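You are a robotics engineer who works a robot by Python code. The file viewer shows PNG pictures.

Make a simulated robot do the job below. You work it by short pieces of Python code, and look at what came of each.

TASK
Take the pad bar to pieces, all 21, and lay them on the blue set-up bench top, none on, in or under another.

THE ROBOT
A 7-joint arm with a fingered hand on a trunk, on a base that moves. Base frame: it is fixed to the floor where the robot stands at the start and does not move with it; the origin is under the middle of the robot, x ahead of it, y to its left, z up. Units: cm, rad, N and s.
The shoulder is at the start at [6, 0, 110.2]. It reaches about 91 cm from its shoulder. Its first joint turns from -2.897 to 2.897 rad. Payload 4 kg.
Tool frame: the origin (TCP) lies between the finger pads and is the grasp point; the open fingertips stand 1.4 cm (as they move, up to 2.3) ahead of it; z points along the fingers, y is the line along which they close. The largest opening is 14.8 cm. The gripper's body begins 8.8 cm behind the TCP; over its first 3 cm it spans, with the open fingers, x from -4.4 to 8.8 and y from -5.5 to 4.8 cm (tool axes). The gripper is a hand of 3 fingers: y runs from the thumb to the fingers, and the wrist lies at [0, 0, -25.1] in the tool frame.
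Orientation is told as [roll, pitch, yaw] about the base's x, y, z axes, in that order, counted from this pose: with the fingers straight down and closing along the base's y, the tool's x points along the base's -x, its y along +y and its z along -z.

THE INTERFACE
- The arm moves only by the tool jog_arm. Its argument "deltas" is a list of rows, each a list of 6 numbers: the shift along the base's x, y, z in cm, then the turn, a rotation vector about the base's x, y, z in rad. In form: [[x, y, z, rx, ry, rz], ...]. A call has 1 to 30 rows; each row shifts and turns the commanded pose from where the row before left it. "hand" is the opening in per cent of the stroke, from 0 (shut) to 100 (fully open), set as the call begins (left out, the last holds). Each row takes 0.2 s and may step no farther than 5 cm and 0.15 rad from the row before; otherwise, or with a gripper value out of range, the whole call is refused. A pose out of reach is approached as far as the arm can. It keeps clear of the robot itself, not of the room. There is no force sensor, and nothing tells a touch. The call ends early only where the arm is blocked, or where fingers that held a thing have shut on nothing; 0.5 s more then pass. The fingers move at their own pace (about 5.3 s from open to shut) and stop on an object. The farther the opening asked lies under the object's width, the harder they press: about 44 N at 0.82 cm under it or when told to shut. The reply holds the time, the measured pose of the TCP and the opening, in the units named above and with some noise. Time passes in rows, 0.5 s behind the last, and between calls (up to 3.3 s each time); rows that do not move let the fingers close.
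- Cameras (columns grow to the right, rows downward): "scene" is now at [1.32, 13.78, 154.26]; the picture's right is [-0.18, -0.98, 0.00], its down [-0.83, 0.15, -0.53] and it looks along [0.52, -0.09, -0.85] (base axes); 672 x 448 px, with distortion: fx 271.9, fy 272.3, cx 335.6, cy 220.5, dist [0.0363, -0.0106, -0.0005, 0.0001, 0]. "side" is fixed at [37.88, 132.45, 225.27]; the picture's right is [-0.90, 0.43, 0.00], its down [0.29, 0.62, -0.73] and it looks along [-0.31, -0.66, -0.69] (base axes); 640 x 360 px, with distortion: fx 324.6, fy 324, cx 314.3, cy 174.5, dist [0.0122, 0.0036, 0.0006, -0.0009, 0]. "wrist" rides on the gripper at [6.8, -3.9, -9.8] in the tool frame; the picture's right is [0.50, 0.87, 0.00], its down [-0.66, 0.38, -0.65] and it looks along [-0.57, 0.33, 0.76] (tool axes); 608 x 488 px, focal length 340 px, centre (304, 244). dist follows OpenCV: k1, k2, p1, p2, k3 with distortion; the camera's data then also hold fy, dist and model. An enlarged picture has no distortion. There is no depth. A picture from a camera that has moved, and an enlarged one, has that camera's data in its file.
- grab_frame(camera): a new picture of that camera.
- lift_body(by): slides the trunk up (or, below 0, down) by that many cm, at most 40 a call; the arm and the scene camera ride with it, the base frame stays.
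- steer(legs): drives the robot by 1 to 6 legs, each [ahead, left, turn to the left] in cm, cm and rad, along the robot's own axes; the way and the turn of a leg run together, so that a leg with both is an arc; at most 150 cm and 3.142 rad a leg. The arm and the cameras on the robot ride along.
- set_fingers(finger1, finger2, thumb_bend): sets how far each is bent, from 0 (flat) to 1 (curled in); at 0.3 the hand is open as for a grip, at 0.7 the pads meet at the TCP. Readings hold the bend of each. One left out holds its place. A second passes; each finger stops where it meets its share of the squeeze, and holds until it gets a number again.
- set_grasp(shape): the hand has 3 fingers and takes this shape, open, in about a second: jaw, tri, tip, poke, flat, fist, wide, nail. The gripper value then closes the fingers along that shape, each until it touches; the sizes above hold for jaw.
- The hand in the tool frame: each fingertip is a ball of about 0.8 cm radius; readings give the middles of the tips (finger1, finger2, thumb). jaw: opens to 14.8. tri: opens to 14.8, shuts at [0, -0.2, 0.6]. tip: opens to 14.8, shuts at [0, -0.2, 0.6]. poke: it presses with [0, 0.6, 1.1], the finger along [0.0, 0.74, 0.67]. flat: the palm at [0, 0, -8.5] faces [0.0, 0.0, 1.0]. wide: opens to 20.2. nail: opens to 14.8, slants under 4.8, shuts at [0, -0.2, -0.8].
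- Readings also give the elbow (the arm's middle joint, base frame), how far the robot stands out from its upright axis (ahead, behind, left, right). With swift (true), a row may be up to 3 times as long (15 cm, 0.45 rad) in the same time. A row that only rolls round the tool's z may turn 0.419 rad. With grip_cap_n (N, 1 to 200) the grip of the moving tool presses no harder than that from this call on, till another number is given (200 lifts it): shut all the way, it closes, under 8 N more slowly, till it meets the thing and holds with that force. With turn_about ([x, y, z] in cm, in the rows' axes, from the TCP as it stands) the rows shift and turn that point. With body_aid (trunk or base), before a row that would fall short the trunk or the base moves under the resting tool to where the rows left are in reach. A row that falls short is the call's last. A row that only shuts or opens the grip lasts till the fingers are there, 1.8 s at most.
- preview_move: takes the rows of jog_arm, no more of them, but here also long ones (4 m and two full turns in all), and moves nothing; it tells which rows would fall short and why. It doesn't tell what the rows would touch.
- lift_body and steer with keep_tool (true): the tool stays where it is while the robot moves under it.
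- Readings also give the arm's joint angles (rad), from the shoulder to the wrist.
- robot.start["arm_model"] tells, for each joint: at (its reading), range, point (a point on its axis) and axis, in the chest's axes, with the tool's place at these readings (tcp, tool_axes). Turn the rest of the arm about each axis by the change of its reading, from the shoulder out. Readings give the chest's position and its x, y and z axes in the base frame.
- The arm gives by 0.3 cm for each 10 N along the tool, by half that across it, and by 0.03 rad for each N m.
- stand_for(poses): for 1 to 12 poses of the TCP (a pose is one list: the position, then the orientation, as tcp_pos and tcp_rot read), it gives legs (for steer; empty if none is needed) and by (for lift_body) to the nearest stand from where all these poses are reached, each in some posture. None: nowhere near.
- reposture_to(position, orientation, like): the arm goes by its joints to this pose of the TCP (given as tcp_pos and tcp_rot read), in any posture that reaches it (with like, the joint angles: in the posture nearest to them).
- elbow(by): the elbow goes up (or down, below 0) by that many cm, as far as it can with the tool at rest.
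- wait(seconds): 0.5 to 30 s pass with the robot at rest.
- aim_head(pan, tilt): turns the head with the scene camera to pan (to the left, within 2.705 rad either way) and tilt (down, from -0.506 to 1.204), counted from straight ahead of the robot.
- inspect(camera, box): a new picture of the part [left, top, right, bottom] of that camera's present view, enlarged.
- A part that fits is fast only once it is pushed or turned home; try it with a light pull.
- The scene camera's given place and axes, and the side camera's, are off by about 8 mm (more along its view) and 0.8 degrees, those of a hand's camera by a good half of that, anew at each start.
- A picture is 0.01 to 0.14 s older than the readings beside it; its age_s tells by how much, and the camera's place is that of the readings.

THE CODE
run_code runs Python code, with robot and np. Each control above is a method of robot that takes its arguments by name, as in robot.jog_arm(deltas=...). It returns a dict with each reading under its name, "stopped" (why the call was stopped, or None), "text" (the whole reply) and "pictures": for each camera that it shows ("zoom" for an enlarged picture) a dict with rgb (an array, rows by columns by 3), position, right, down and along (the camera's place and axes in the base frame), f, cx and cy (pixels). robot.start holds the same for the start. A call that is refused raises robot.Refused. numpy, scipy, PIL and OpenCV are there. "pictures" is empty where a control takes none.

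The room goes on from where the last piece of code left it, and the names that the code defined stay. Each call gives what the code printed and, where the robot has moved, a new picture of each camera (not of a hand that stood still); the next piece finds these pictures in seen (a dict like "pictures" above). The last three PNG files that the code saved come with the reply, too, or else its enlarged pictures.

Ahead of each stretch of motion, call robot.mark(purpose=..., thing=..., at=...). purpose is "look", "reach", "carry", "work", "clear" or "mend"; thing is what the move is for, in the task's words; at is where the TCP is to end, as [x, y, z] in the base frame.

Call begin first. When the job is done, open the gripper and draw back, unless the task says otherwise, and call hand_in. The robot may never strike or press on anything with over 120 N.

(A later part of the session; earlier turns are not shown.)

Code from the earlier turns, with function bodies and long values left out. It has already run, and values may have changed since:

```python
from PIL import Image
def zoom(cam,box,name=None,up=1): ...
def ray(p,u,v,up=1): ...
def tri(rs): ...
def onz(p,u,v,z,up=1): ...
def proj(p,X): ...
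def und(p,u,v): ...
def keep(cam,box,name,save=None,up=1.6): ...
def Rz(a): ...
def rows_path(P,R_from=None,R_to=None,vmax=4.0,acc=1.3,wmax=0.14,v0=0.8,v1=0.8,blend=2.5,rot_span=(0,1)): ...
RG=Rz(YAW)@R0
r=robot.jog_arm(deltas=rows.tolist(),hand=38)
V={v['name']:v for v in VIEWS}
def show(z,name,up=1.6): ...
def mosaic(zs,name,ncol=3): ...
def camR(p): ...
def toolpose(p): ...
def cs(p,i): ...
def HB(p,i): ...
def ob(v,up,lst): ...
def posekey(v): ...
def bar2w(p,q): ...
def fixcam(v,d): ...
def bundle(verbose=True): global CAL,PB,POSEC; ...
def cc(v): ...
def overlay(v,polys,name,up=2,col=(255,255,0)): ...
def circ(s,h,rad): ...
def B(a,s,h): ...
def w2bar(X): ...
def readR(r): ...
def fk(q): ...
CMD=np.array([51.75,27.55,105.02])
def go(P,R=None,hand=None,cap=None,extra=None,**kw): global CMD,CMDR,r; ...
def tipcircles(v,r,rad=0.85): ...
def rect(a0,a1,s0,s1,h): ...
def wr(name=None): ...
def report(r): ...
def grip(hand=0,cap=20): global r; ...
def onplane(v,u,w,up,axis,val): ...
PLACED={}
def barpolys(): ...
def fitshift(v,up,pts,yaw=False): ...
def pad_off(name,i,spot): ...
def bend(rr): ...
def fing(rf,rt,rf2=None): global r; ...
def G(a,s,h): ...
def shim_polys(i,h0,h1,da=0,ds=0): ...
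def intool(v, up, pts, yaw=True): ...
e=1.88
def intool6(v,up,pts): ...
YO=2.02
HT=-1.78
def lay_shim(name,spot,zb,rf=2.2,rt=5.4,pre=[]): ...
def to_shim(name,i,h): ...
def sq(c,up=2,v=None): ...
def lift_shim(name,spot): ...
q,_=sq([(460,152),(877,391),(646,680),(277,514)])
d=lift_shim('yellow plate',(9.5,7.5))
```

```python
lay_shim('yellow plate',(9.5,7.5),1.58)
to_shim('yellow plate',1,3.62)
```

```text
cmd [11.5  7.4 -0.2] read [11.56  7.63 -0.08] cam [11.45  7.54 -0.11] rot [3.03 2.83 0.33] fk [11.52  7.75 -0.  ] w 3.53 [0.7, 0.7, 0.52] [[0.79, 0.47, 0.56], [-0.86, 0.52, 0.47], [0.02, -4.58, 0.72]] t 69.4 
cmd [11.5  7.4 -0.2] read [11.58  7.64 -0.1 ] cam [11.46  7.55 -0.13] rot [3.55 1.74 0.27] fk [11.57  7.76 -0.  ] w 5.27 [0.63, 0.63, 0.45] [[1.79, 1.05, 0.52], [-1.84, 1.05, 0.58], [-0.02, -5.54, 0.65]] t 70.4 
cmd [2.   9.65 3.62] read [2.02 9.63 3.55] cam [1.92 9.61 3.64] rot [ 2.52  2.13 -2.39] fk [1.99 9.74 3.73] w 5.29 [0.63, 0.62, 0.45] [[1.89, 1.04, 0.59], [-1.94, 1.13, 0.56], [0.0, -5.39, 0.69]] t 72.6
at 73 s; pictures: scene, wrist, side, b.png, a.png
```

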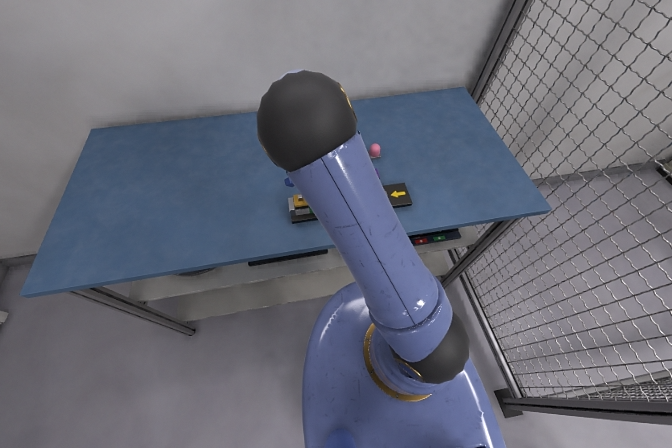

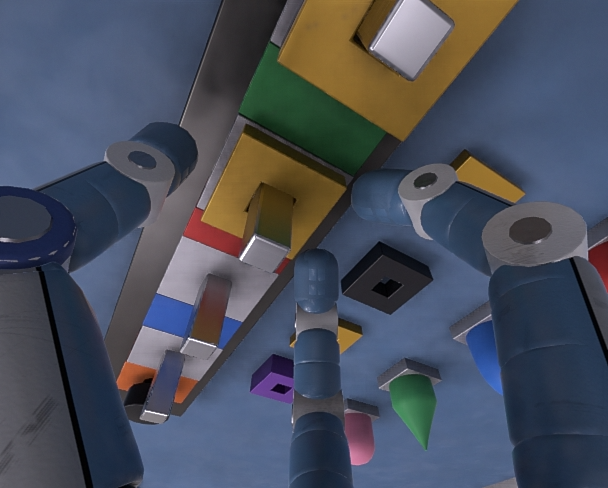

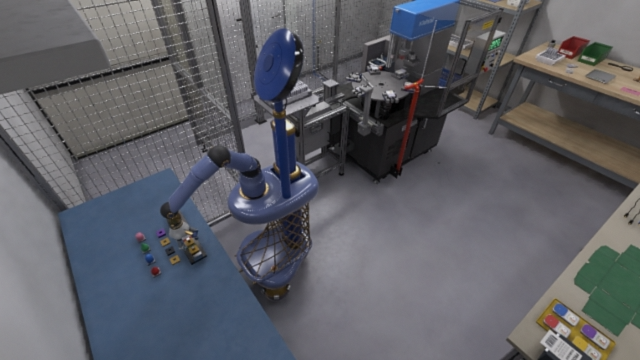

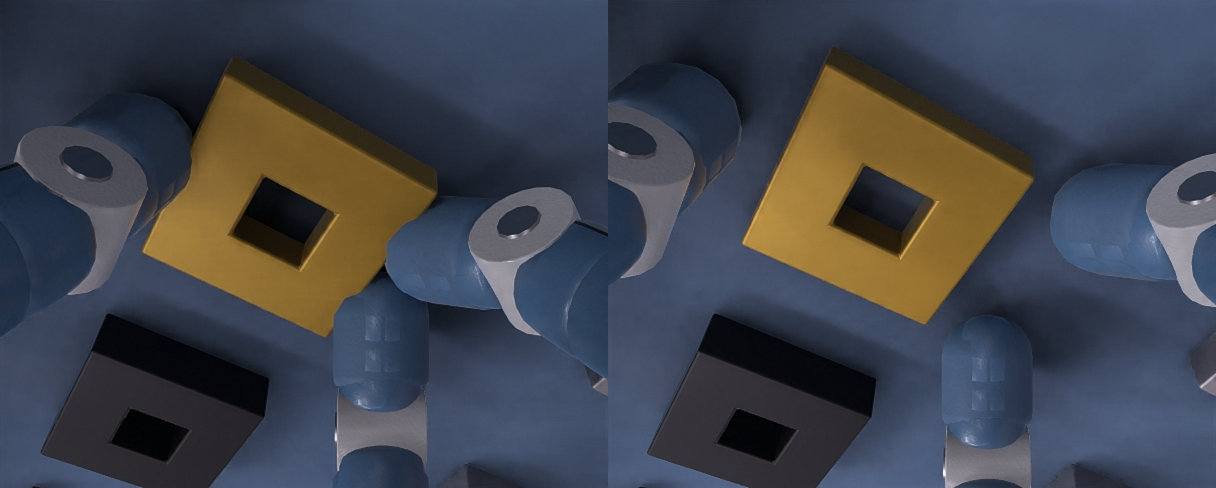

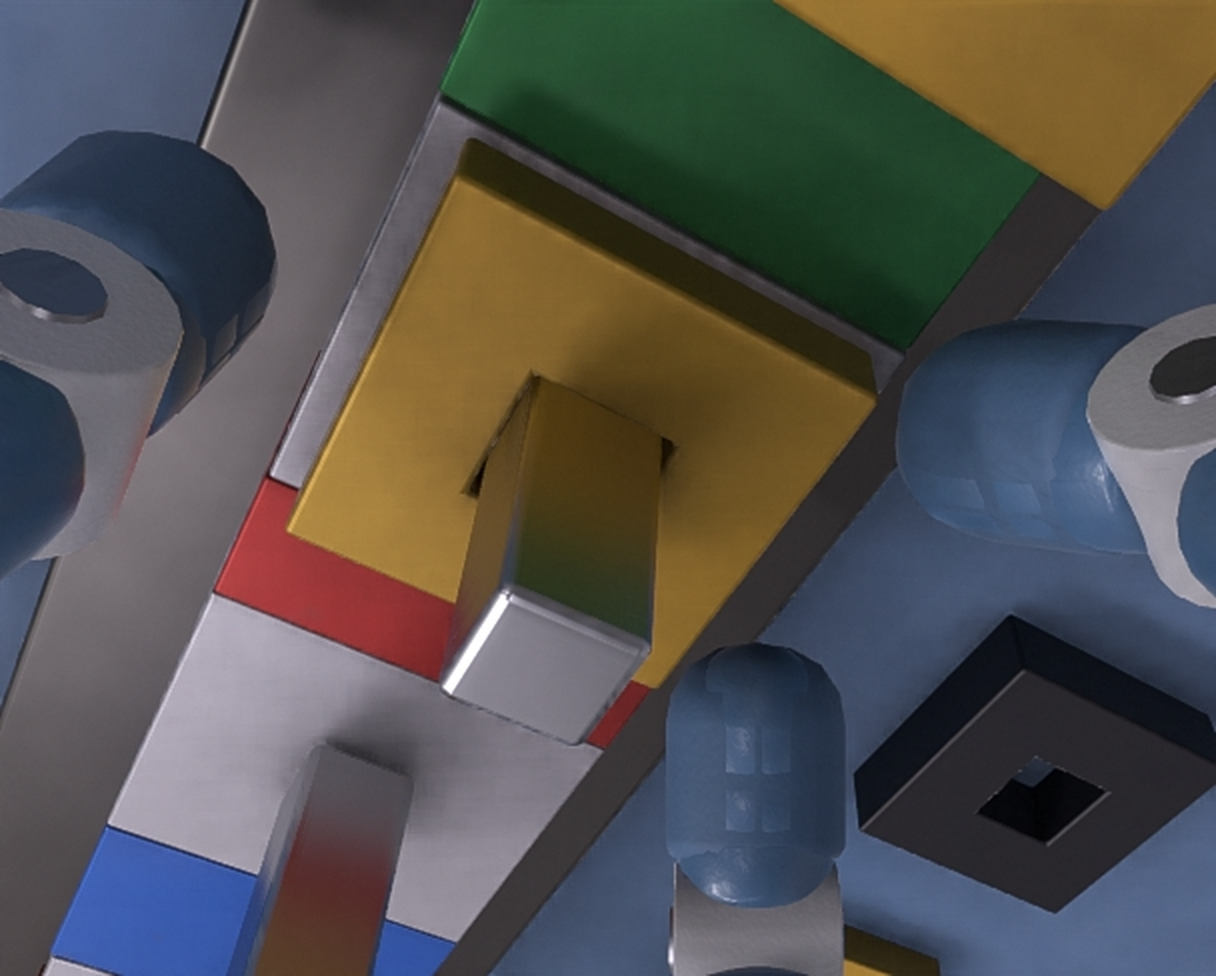

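```python
q,_=sq([(455,171),(879,402),(653,689),(285,530)]); print(q,_)
assert 0.35<q[2]<0.72
d=lift_shim('yellow plate',(9.5,1)); assert d<30
lay_shim('yellow plate',(9.5,1),1.58)
to_shim('yellow plate',0,3.59+1.22)
```

```text
[-0.144, -1.874, 0.576, 0.006] 1.3
cmd [2.   9.65 3.62] read [2.1  9.73 3.74] cam [2.06 9.57 3.67] rot [ 2.89  1.1  -0.84] fk [2.07 9.81 3.84] w 3.71 [0.67, 0.67, 0.51] [[1.17, 0.74, 0.81], [-0.93, 0.72, 0.69], [-0.01, -4.4, 0.61]] t 73.8 
cmd [2.   9.65 8.1 ] read [2.03 9.67 8.03] cam [2.01 9.74 8.08] rot [ 3.11  2.76 -2.41] fk [2.15 9.95 8.27] w 3.56 [0.69, 0.69, 0.5] [[0.9, 0.49, 0.56], [-0.85, 0.6, 0.55], [-0.08, -4.47, 0.65]] t 75.4 
colour change 26.017083333333332
cmd [11.5  0.9 -0.2] read [11.53  0.95 -0.12] cam [11.37  0.92 -0.01] rot [ 2.87  2.68 -4.46] fk [11.5   1.23  0.08] w 3.53 [0.69, 0.69, 0.5] [[0.9, 0.49, 0.56], [-0.85, 0.6, 0.55], [-0.08, -4.47, 0.65]] t 77.7 
cmd [11.5  0.9 -0.2] read [11.53  0.94 -0.09] cam [11.38  0.92  0.02] rot [ 2.89  2.44 -4.2 ] fk [11.5   1.23  0.08] w 5.33 [0.62, 0.63, 0.45] [[1.89, 1.12, 0.6], [-1.92, 1.12, 0.62], [0.01, -5.47, 0.56]] t 78.7 
cmd [2.   3.42 4.81] read [2.02 3.51 4.92] cam [1.88 3.49 4.93] rot [ 1.32  1.81 -1.92] fk [2.08 3.64 5.01] w 5.38 [0.62, 0.62, 0.45] [[1.97, 1.11, 0.65], [-1.92, 1.12, 0.62], [0.01, -5.47, 0.56]] t 80.8
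at 81 s; pictures: scene, wrist, side, c.png, b.png, a.png
```

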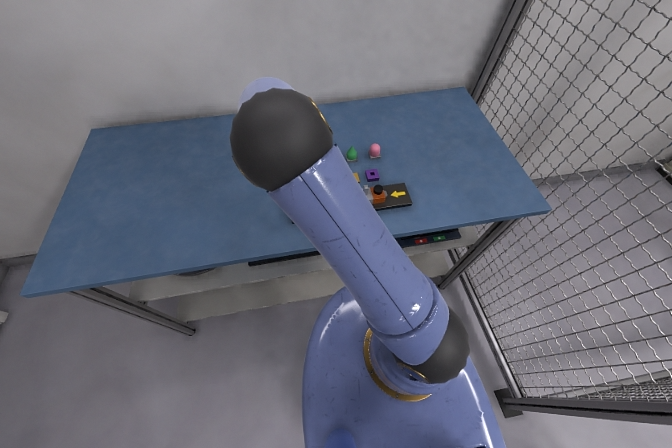

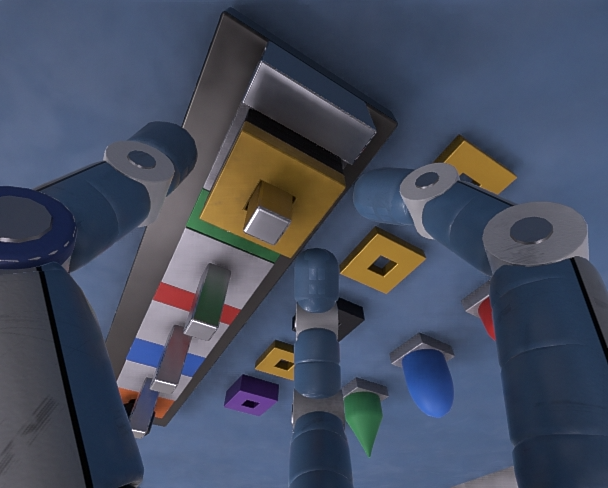

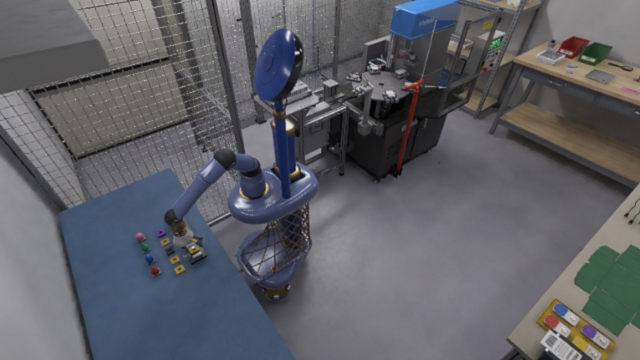

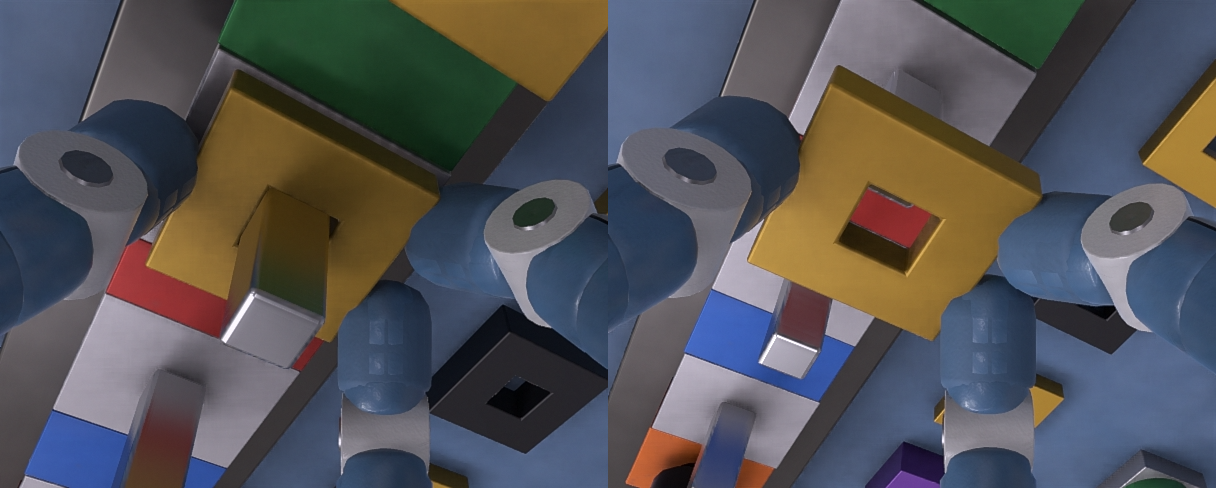

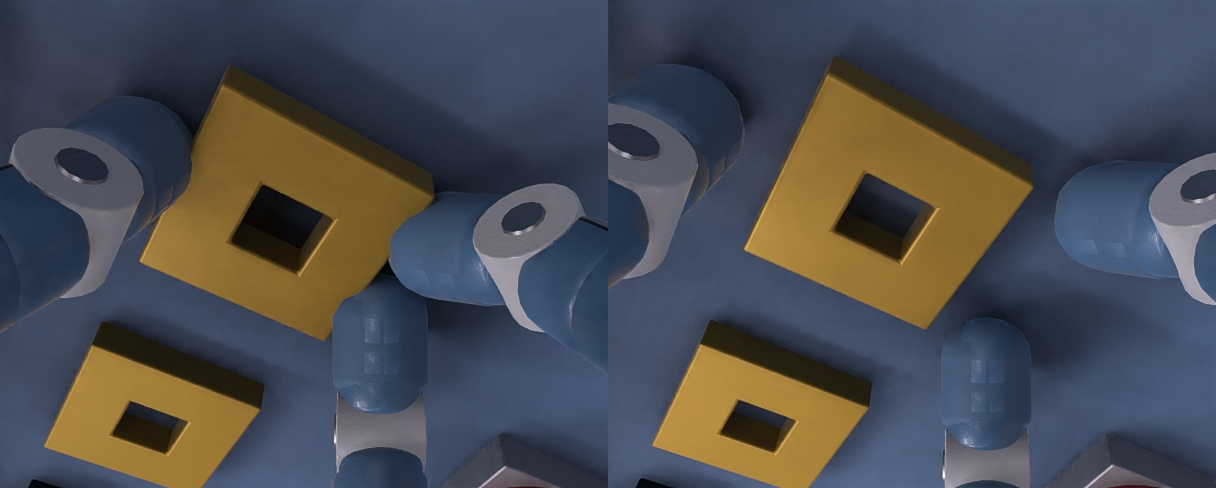

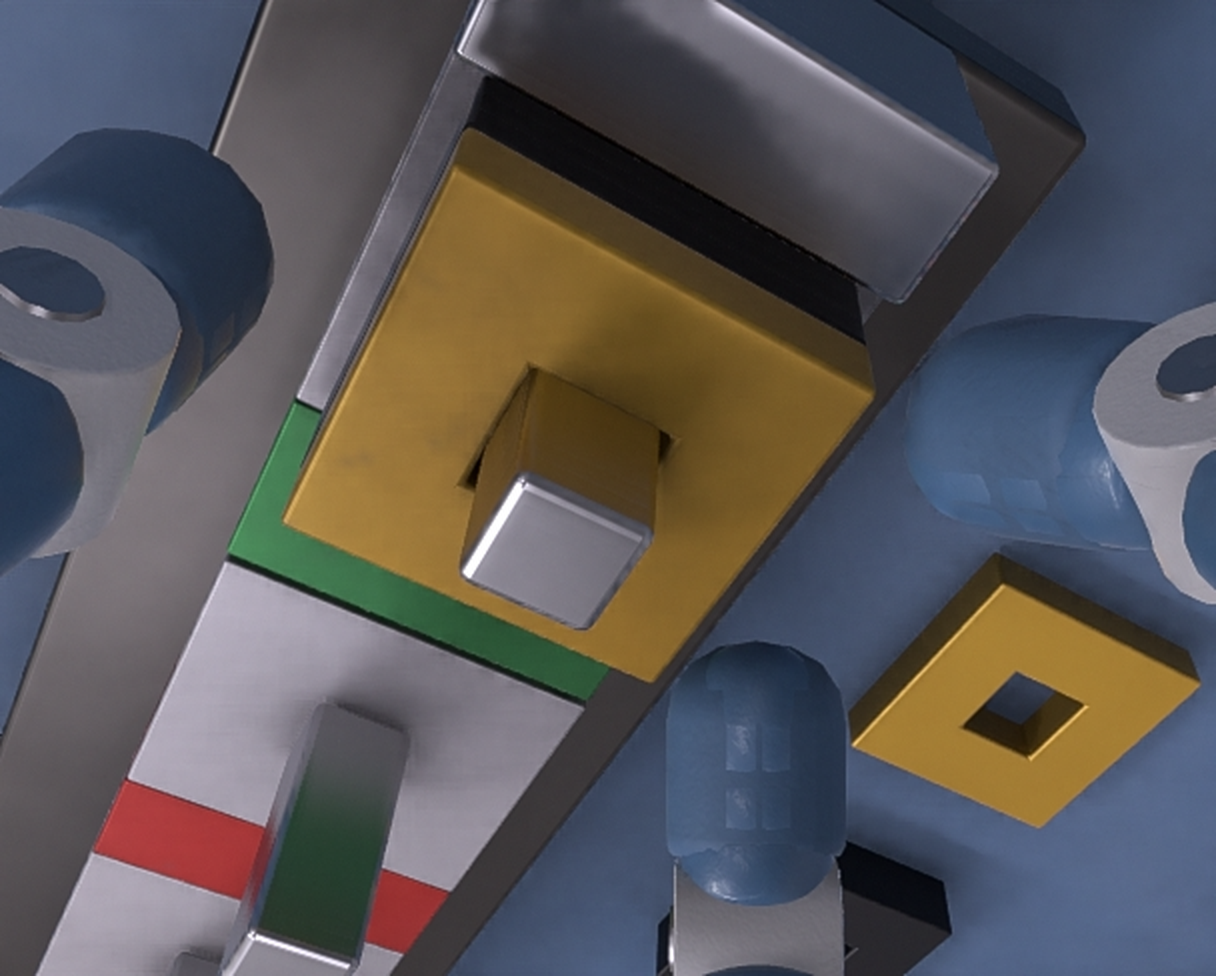

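```python
q,_=sq([(454,160),(876,394),(652,684),(281,522)]); print(q,_)
assert 0.35<q[2]<0.72
d=lift_shim('yellow plate',(9.5,-5.5)); assert d<35
im=Image.open('c.png'); a=np.array(im)[20:50,608+260:608+320].mean((0,1)); print('under it',a); assert a.max()<80
lay_shim('yellow plate',(9.5,-5.5),1.52)
to_shim('black plate',0,3.72)
```

```text
[-0.091, -1.922, 0.589, 0.009] 1.1
cmd [2.   3.42 4.81] read [2.01 3.52 4.88] cam [1.86 3.5  4.9 ] rot [ 1.63  1.61 -1.97] fk [2.03 3.6  4.93] w 3.58 [0.69, 0.69, 0.51] [[0.86, 0.59, 0.53], [-0.8, 0.61, 0.61], [0.07, -4.39, 0.55]] t 82.0 
cmd [2.   3.42 8.1 ] read [1.99 3.48 8.2 ] cam [1.92 3.49 8.22] rot [ 4.55  2.98 -1.48] fk [2.02 3.79 8.24] w 3.53 [0.69, 0.7, 0.5] [[0.82, 0.47, 0.54], [-0.79, 0.5, 0.5], [0.04, -4.49, 0.63]] t 83.5 
colour change 12.700416666666683
under it [35.72 33.68 37.16]
cmd [11.5  -5.6  -0.26] read [11.58 -5.44 -0.29] cam [11.49 -5.51 -0.2 ] rot [ 1.05  2.96 -2.52] fk [11.64 -5.31 -0.  ] w 3.57 [0.7, 0.69, 0.5] [[0.82, 0.47, 0.54], [-0.94, 0.49, 0.48], [0.04, -4.49, 0.63]] t 85.7 
cmd [11.5  -5.6  -0.26] read [11.59 -5.46 -0.32] cam [11.5  -5.53 -0.23] rot [ 1.34  1.84 -2.3 ] fk [11.64 -5.26 -0.05] w 5.22 [0.63, 0.62, 0.46] [[1.85, 1.24, 0.48], [-1.95, 1.27, 0.52], [-0.01, -5.32, 0.59]] t 87.0 
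cmd [2.   3.42 3.72] read [2.17 3.63 3.85] cam [2.21 3.6  3.84] rot [ 3.56  2.77 -3.66] fk [2.09 3.7  3.84] w 5.37 [0.62, 0.62, 0.45] [[1.97, 1.2, 0.53], [-2.01, 1.07, 0.65], [-0.02, -5.44, 0.61]] t 89.2
at 89 s; pictures: scene, wrist, side, c.png, b.png, a.png
```

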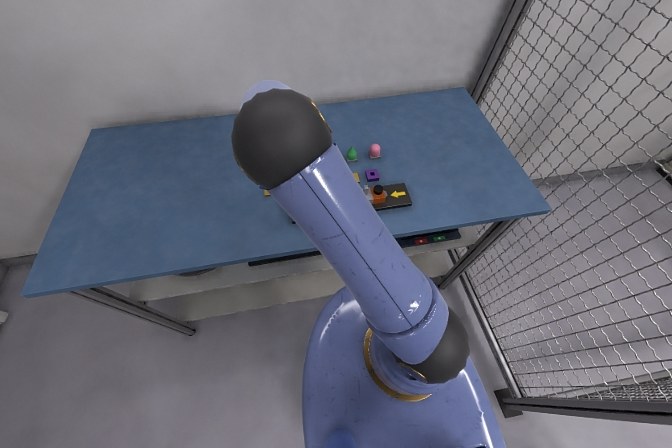

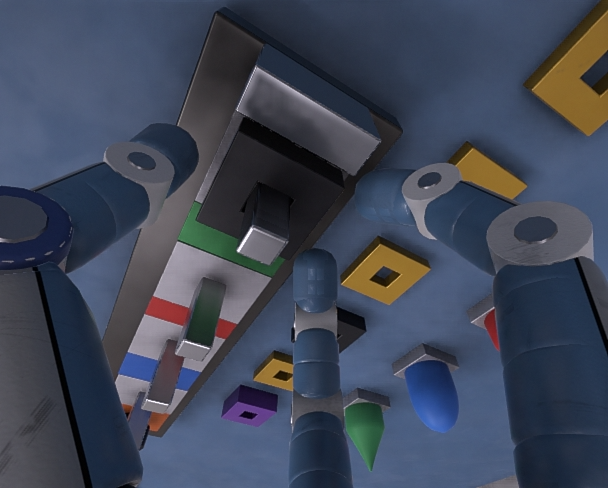

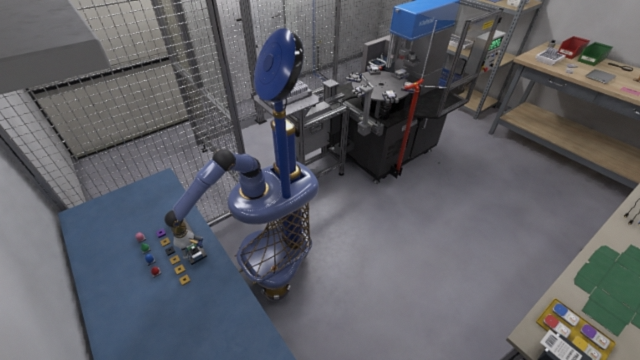

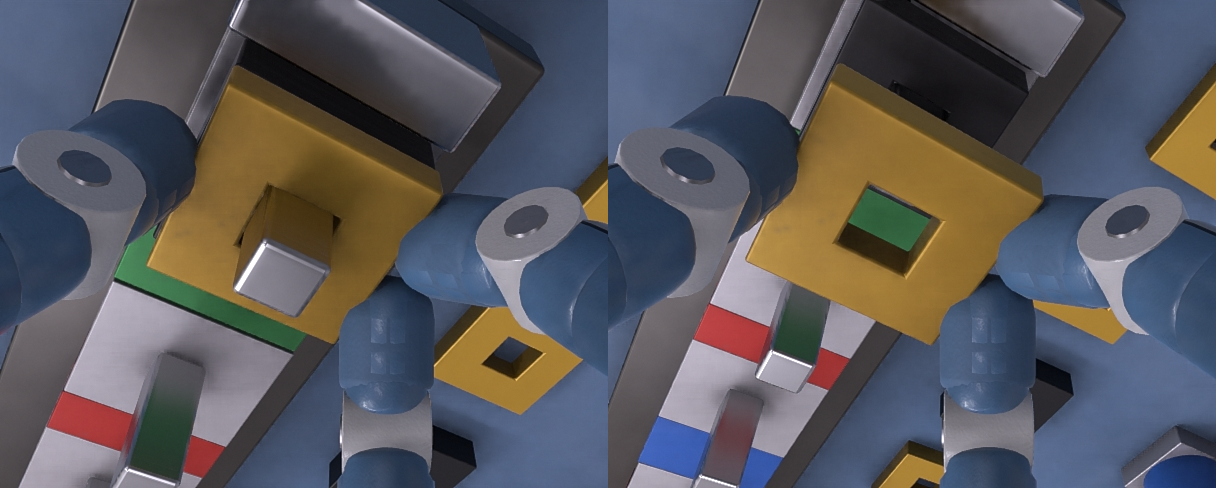

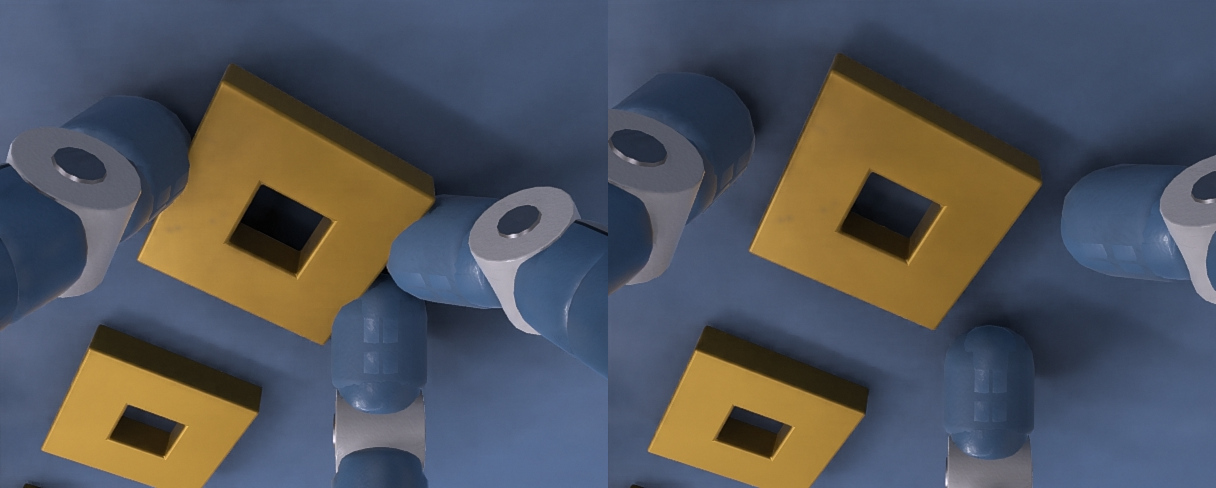

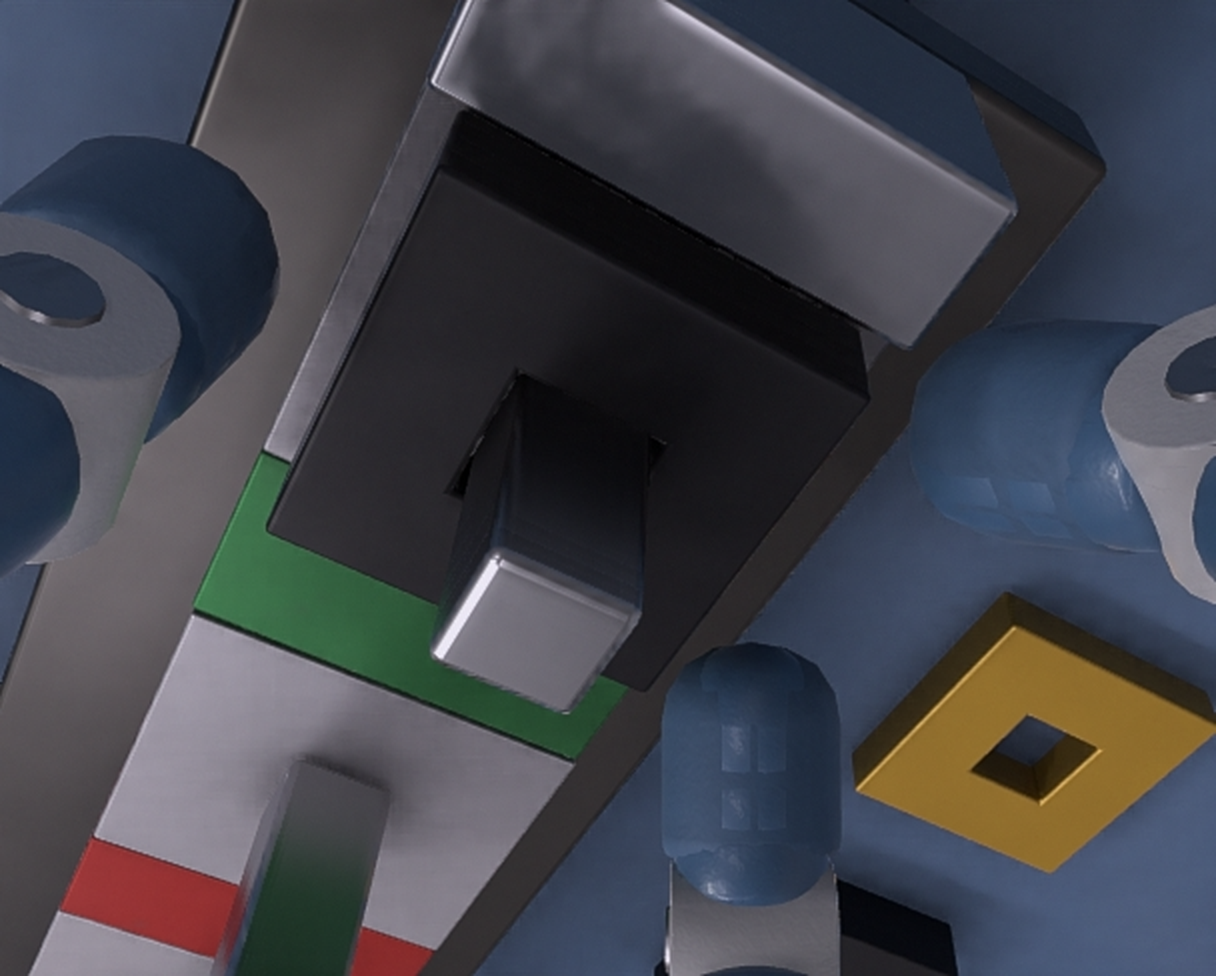

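```python
d=lift_shim('black plate',(1.5,-6.5)); assert d<20
lay_shim('black plate',(1.5,-6.5),1.58)
keep('scene',[345,165,420,215],'s20','a.png',2)
```

```text
cmd [2.   3.42 3.72] read [2.13 3.63 3.89] cam [2.17 3.6  3.88] rot [ 3.78  2.31 -3.36] fk [2.12 3.78 3.93] w 3.69 [0.68, 0.68, 0.52] [[0.99, 0.74, 0.51], [-1.0, 0.73, 0.7], [-0.02, -4.37, 0.68]] t 90.4 
cmd [2.   3.42 8.1 ] read [2.17 3.5  8.29] cam [2.02 3.5  8.18] rot [ 2.58  0.32 -1.26] fk [2.11 3.74 8.26] w 3.56 [0.69, 0.69, 0.51] [[0.77, 0.53, 0.45], [-0.89, 0.48, 0.58], [0.03, -4.4, 0.54]] t 92.0 
colour change 1.3237499999999969
cmd [ 3.5 -6.6 -0.2] read [ 3.59 -6.65 -0.02] cam [ 3.47 -6.67 -0.1 ] rot [ 3.84  2.65 -1.41] fk [ 3.68 -6.42  0.08] w 3.55 [0.69, 0.69, 0.51] [[0.77, 0.53, 0.45], [-0.89, 0.48, 0.58], [0.03, -4.4, 0.54]] t 94.1 
cmd [ 3.5 -6.6 -0.2] read [ 3.59 -6.68 -0.06] cam [ 3.47 -6.7  -0.15] rot [ 3.79  2.46 -1.3 ] fk [ 3.61 -6.47 -0.04] w 5.2 [0.63, 0.63, 0.45] [[1.86, 1.11, 0.55], [-1.94, 1.15, 0.66], [0.01, -5.41, 0.66]] t 95.1
at 95 s; pictures: scene, wrist, side, c.png, b.png, a.png
```

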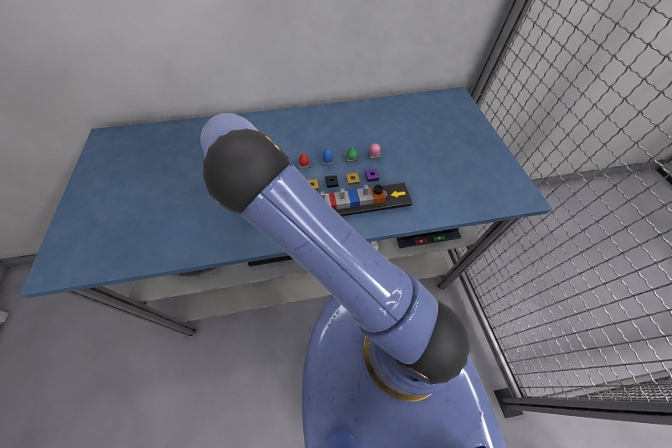

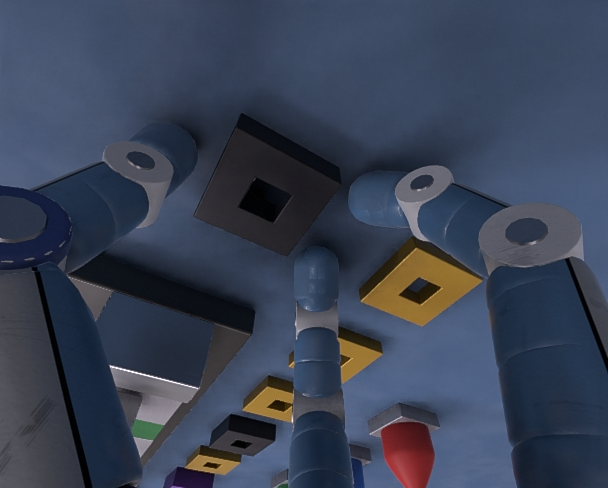

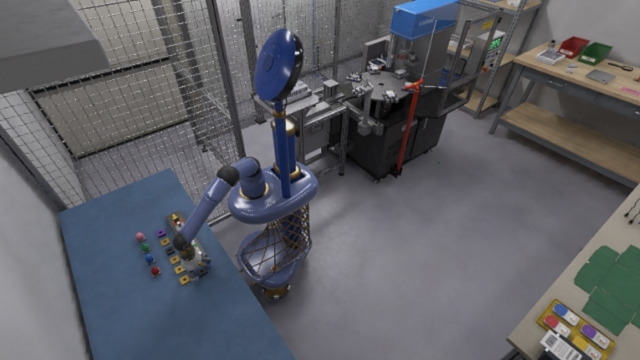

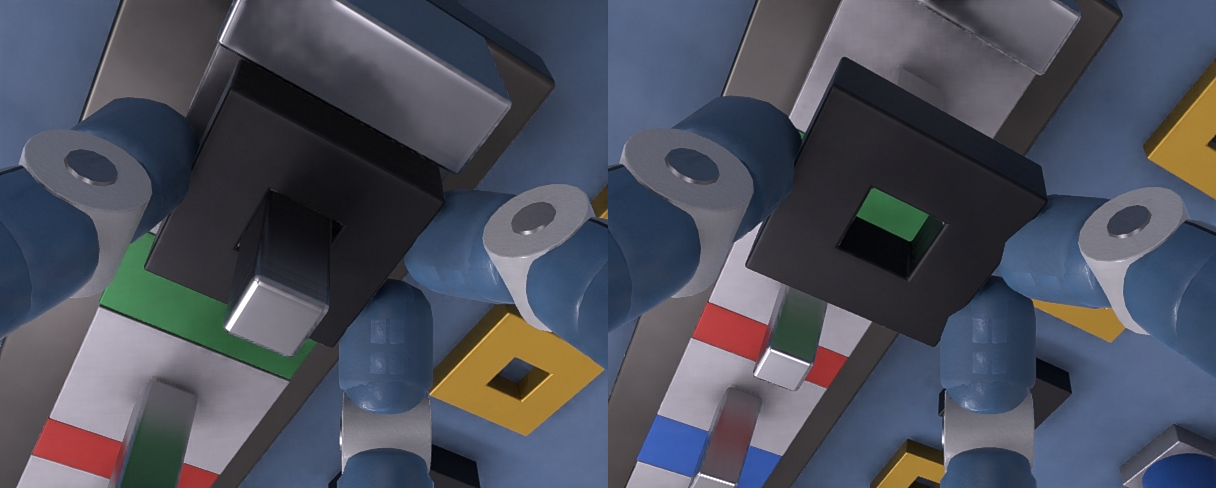

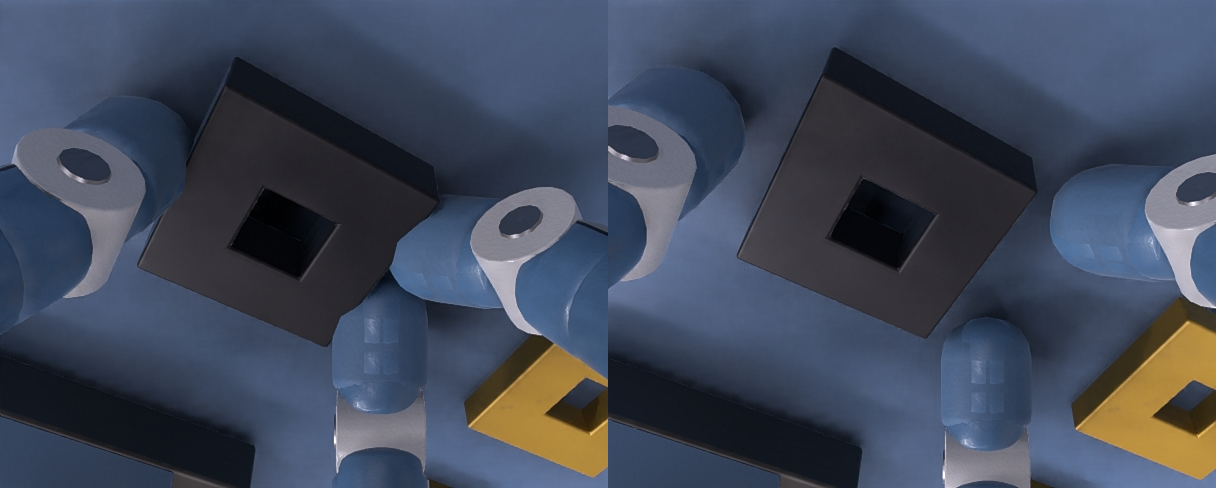

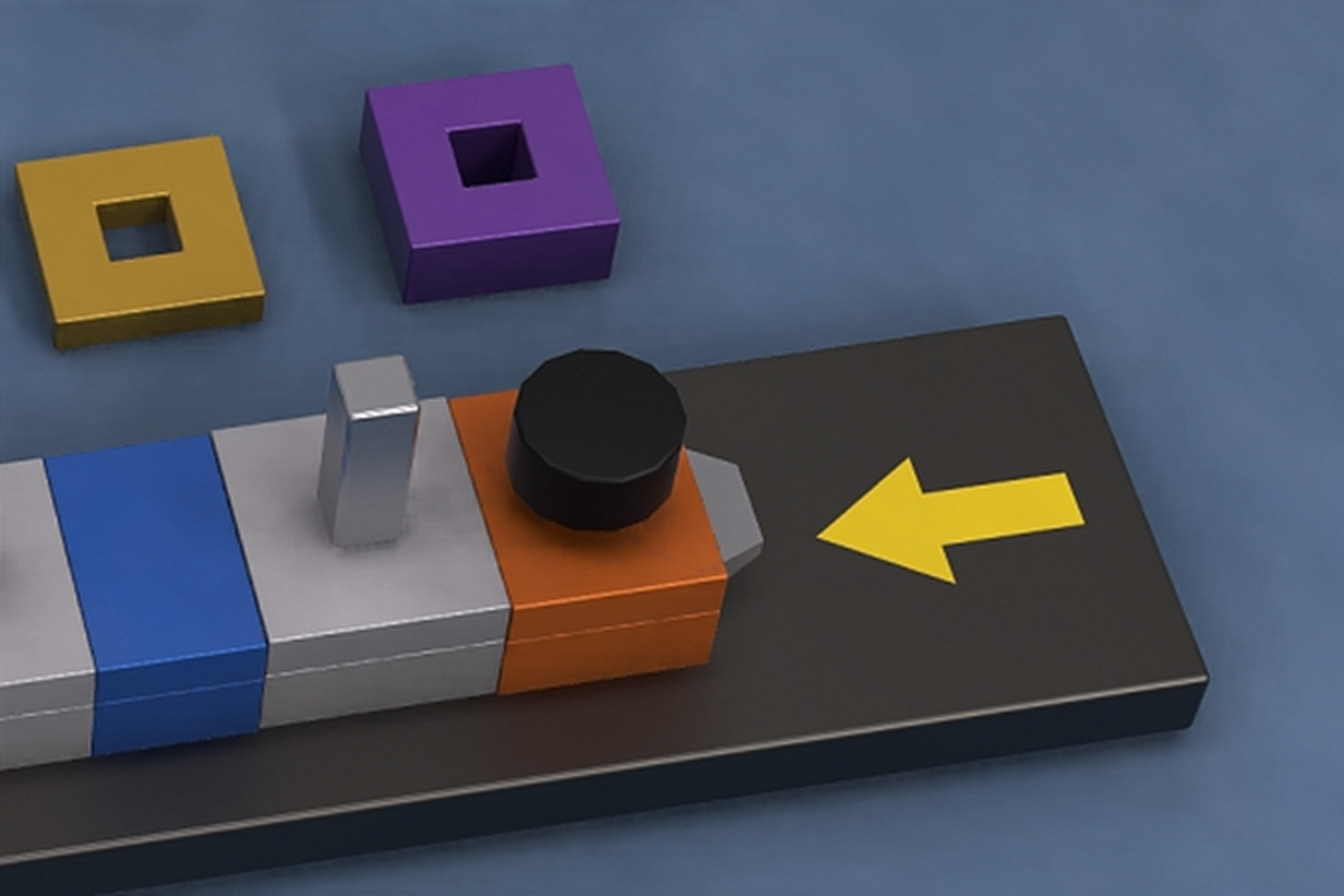

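```python
go([CMD+[0,0,3.5]],v1=3)
sk=(PB['s7']+PB['s8'])/2
g=G(-0.03,sk,4.1)
robot.mark(purpose='reach',thing='black knob',at=g.tolist())
RK=Rz(-0.4)@RG
go([G(3,-5,9),G(0,sk,9),g],R=RK,hand=29,blend=2.5,v0=2,v1=0.3,rot_span=(0.1,0.75))
V['k1']=keep('wrist',[170,90,470,330],'k1','a.png',2)
overlay(V['k1'],tipcircles(V['k1'],r)+[circ(sk,PB['hk'],1.33),rect(-2.15,2.15,PB['s7'],PB['s8'],2.41)],'a.png')
keep('side',[160,205,205,230],'k1d','c.png',1.6)
```

```text
cmd [ 3.5 -6.6  3.3] read [ 3.58 -6.47  3.29] cam [ 3.51 -6.56  3.27] rot [ 3.88  3.26 -2.48] fk [ 3.63 -6.38  3.35] w 5.3 [0.62, 0.62, 0.45] [[1.89, 1.09, 0.58], [-2.01, 1.13, 0.51], [0.01, -5.41, 0.66]] t 96.1 
cmd [-0.05 25.82  4.1 ] read [-0.06 25.94  4.31] cam [-0.19 25.78  4.29] rot [ 0.95 -0.95 -2.93] fk [-0.11 26.02  4.35] w 4.26 [0.59, 0.59, 0.58] [[2.54, 1.51, 0.58], [-2.56, 1.43, 0.62], [-0.07, -2.97, 0.58]] t 99.1
at 99 s; pictures: scene, wrist, side, a.png, c.png
```

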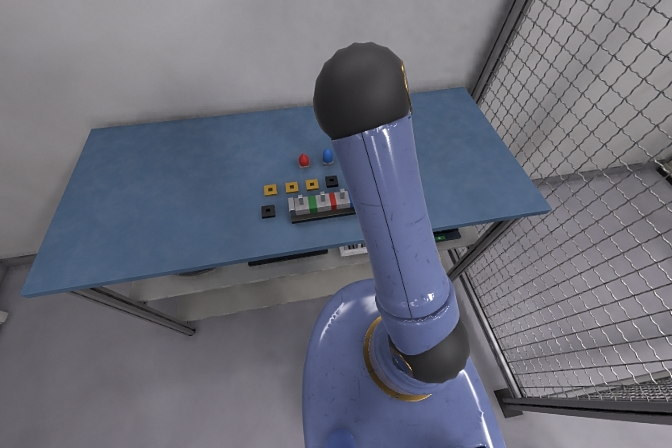

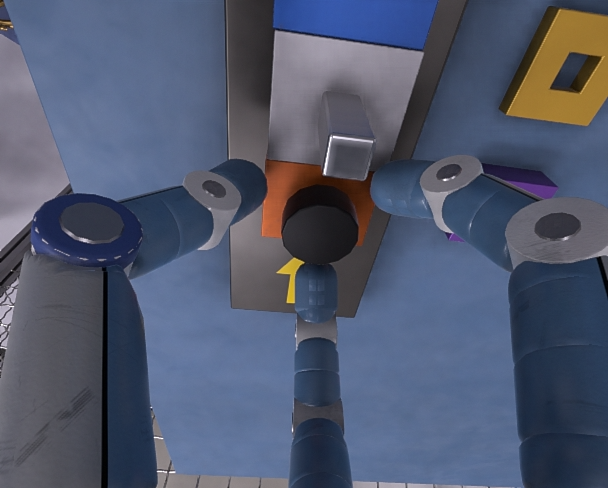

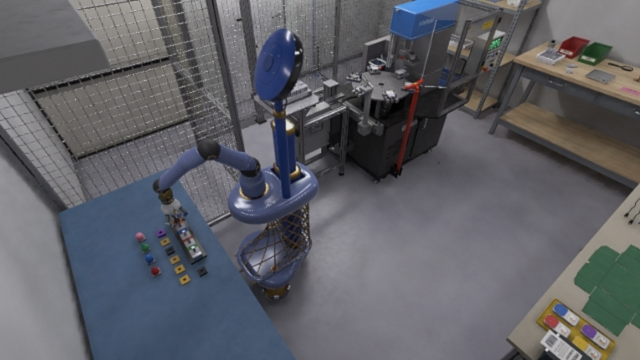

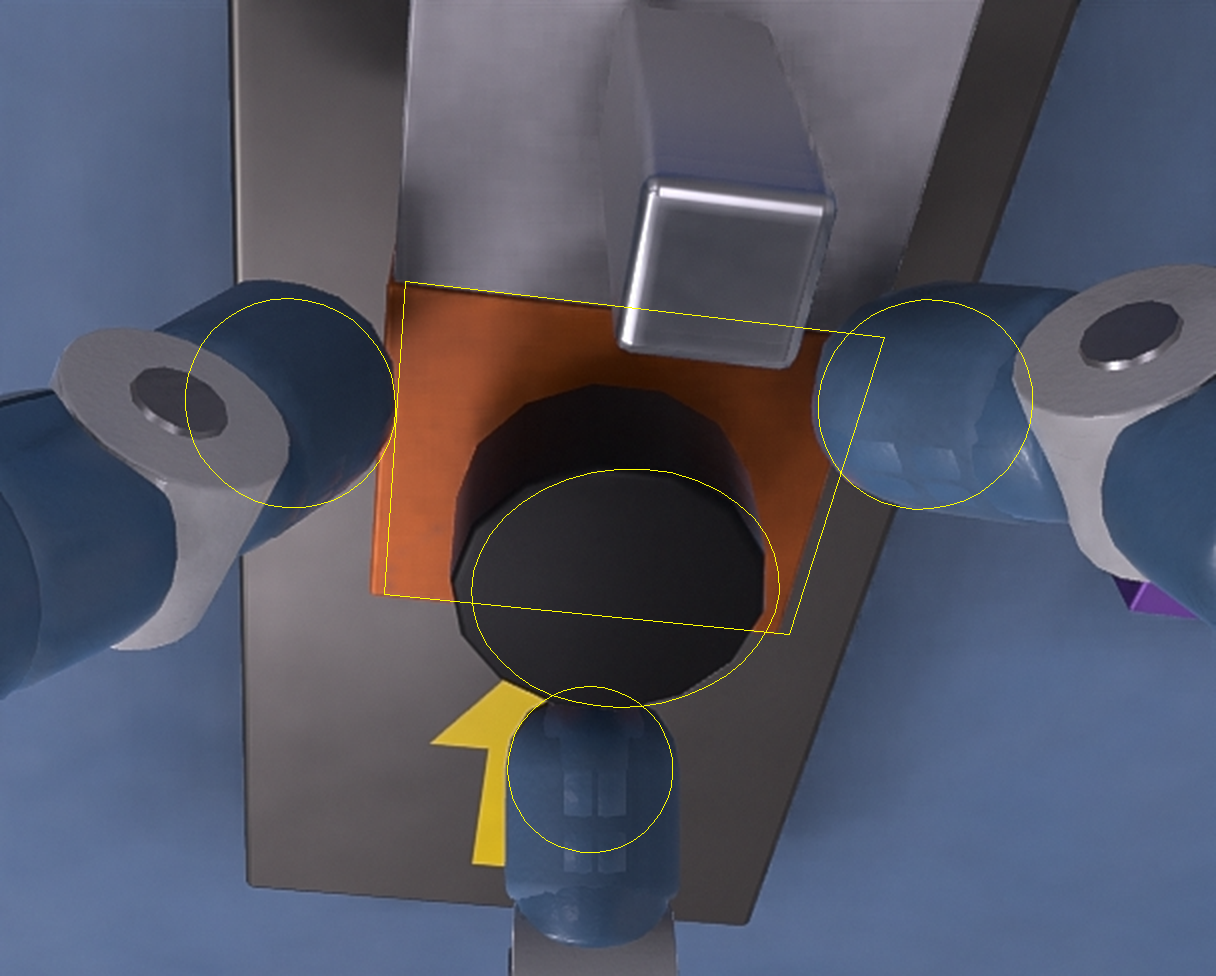

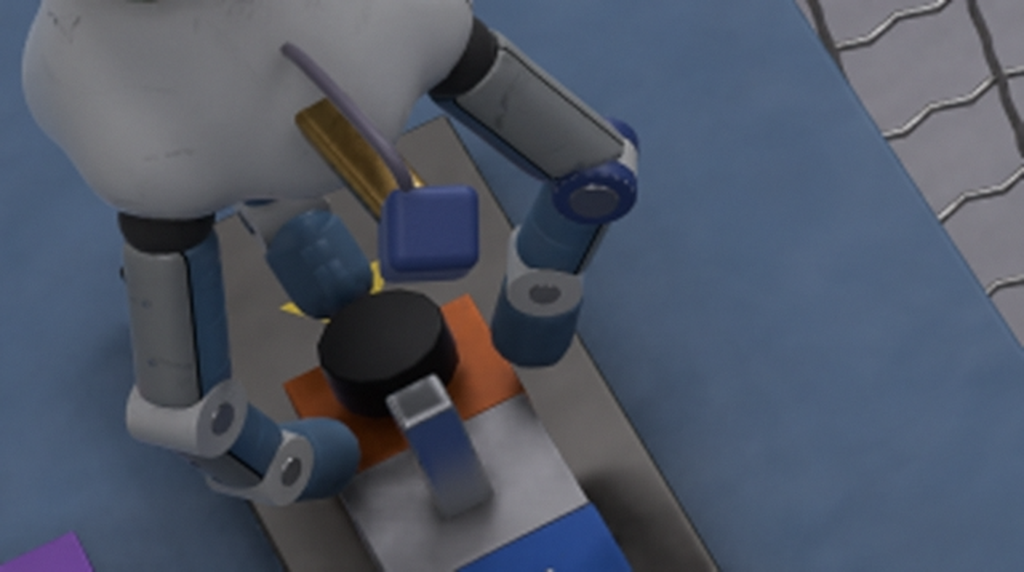

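```python
CMD=CMD+[0,0,0.15]
grip(0,12)
a=keep('wrist',[170,90,470,330],'k2')
robot.mark(purpose='work',thing='black knob',at=(CMD+[0,0,4]).tolist())
go([CMD+[0,0,0.9]],vmax=0.35,v0=0.3,v1=0.5,acc=0.3)
b=keep('wrist',[170,90,470,330],'k3'); mosaic([a,b],'a.png',2)
keep('side',[160,205,205,230],'k1d','c.png',1.6)
```

```text
cmd [-0.05 25.82  4.25] read [-0.04 25.92  4.29] cam [-0.17 25.78  4.27] rot [ 1.13 -0.93 -2.81] fk [-0.1  26.04  4.36] w 2.34 [0.64, 0.64, 0.64] [[1.65, 0.9, 0.64], [-1.88, 1.03, 0.48], [-0.02, -1.86, 0.54]] t 101.0 
cmd [-0.05 25.82  5.15] read [-0.17 25.82  4.76] cam [-0.01 25.67  4.84] rot [ 3.24  1.01 -0.89] fk [-0.16 25.97  4.81] w 2.28 [0.65, 0.63, 0.64] [[1.65, 0.9, 0.64], [-1.73, 0.97, 0.6], [0.03, -1.85, 0.56]] t 101.9
at 102 s; pictures: scene, wrist, side, a.png, c.png
```

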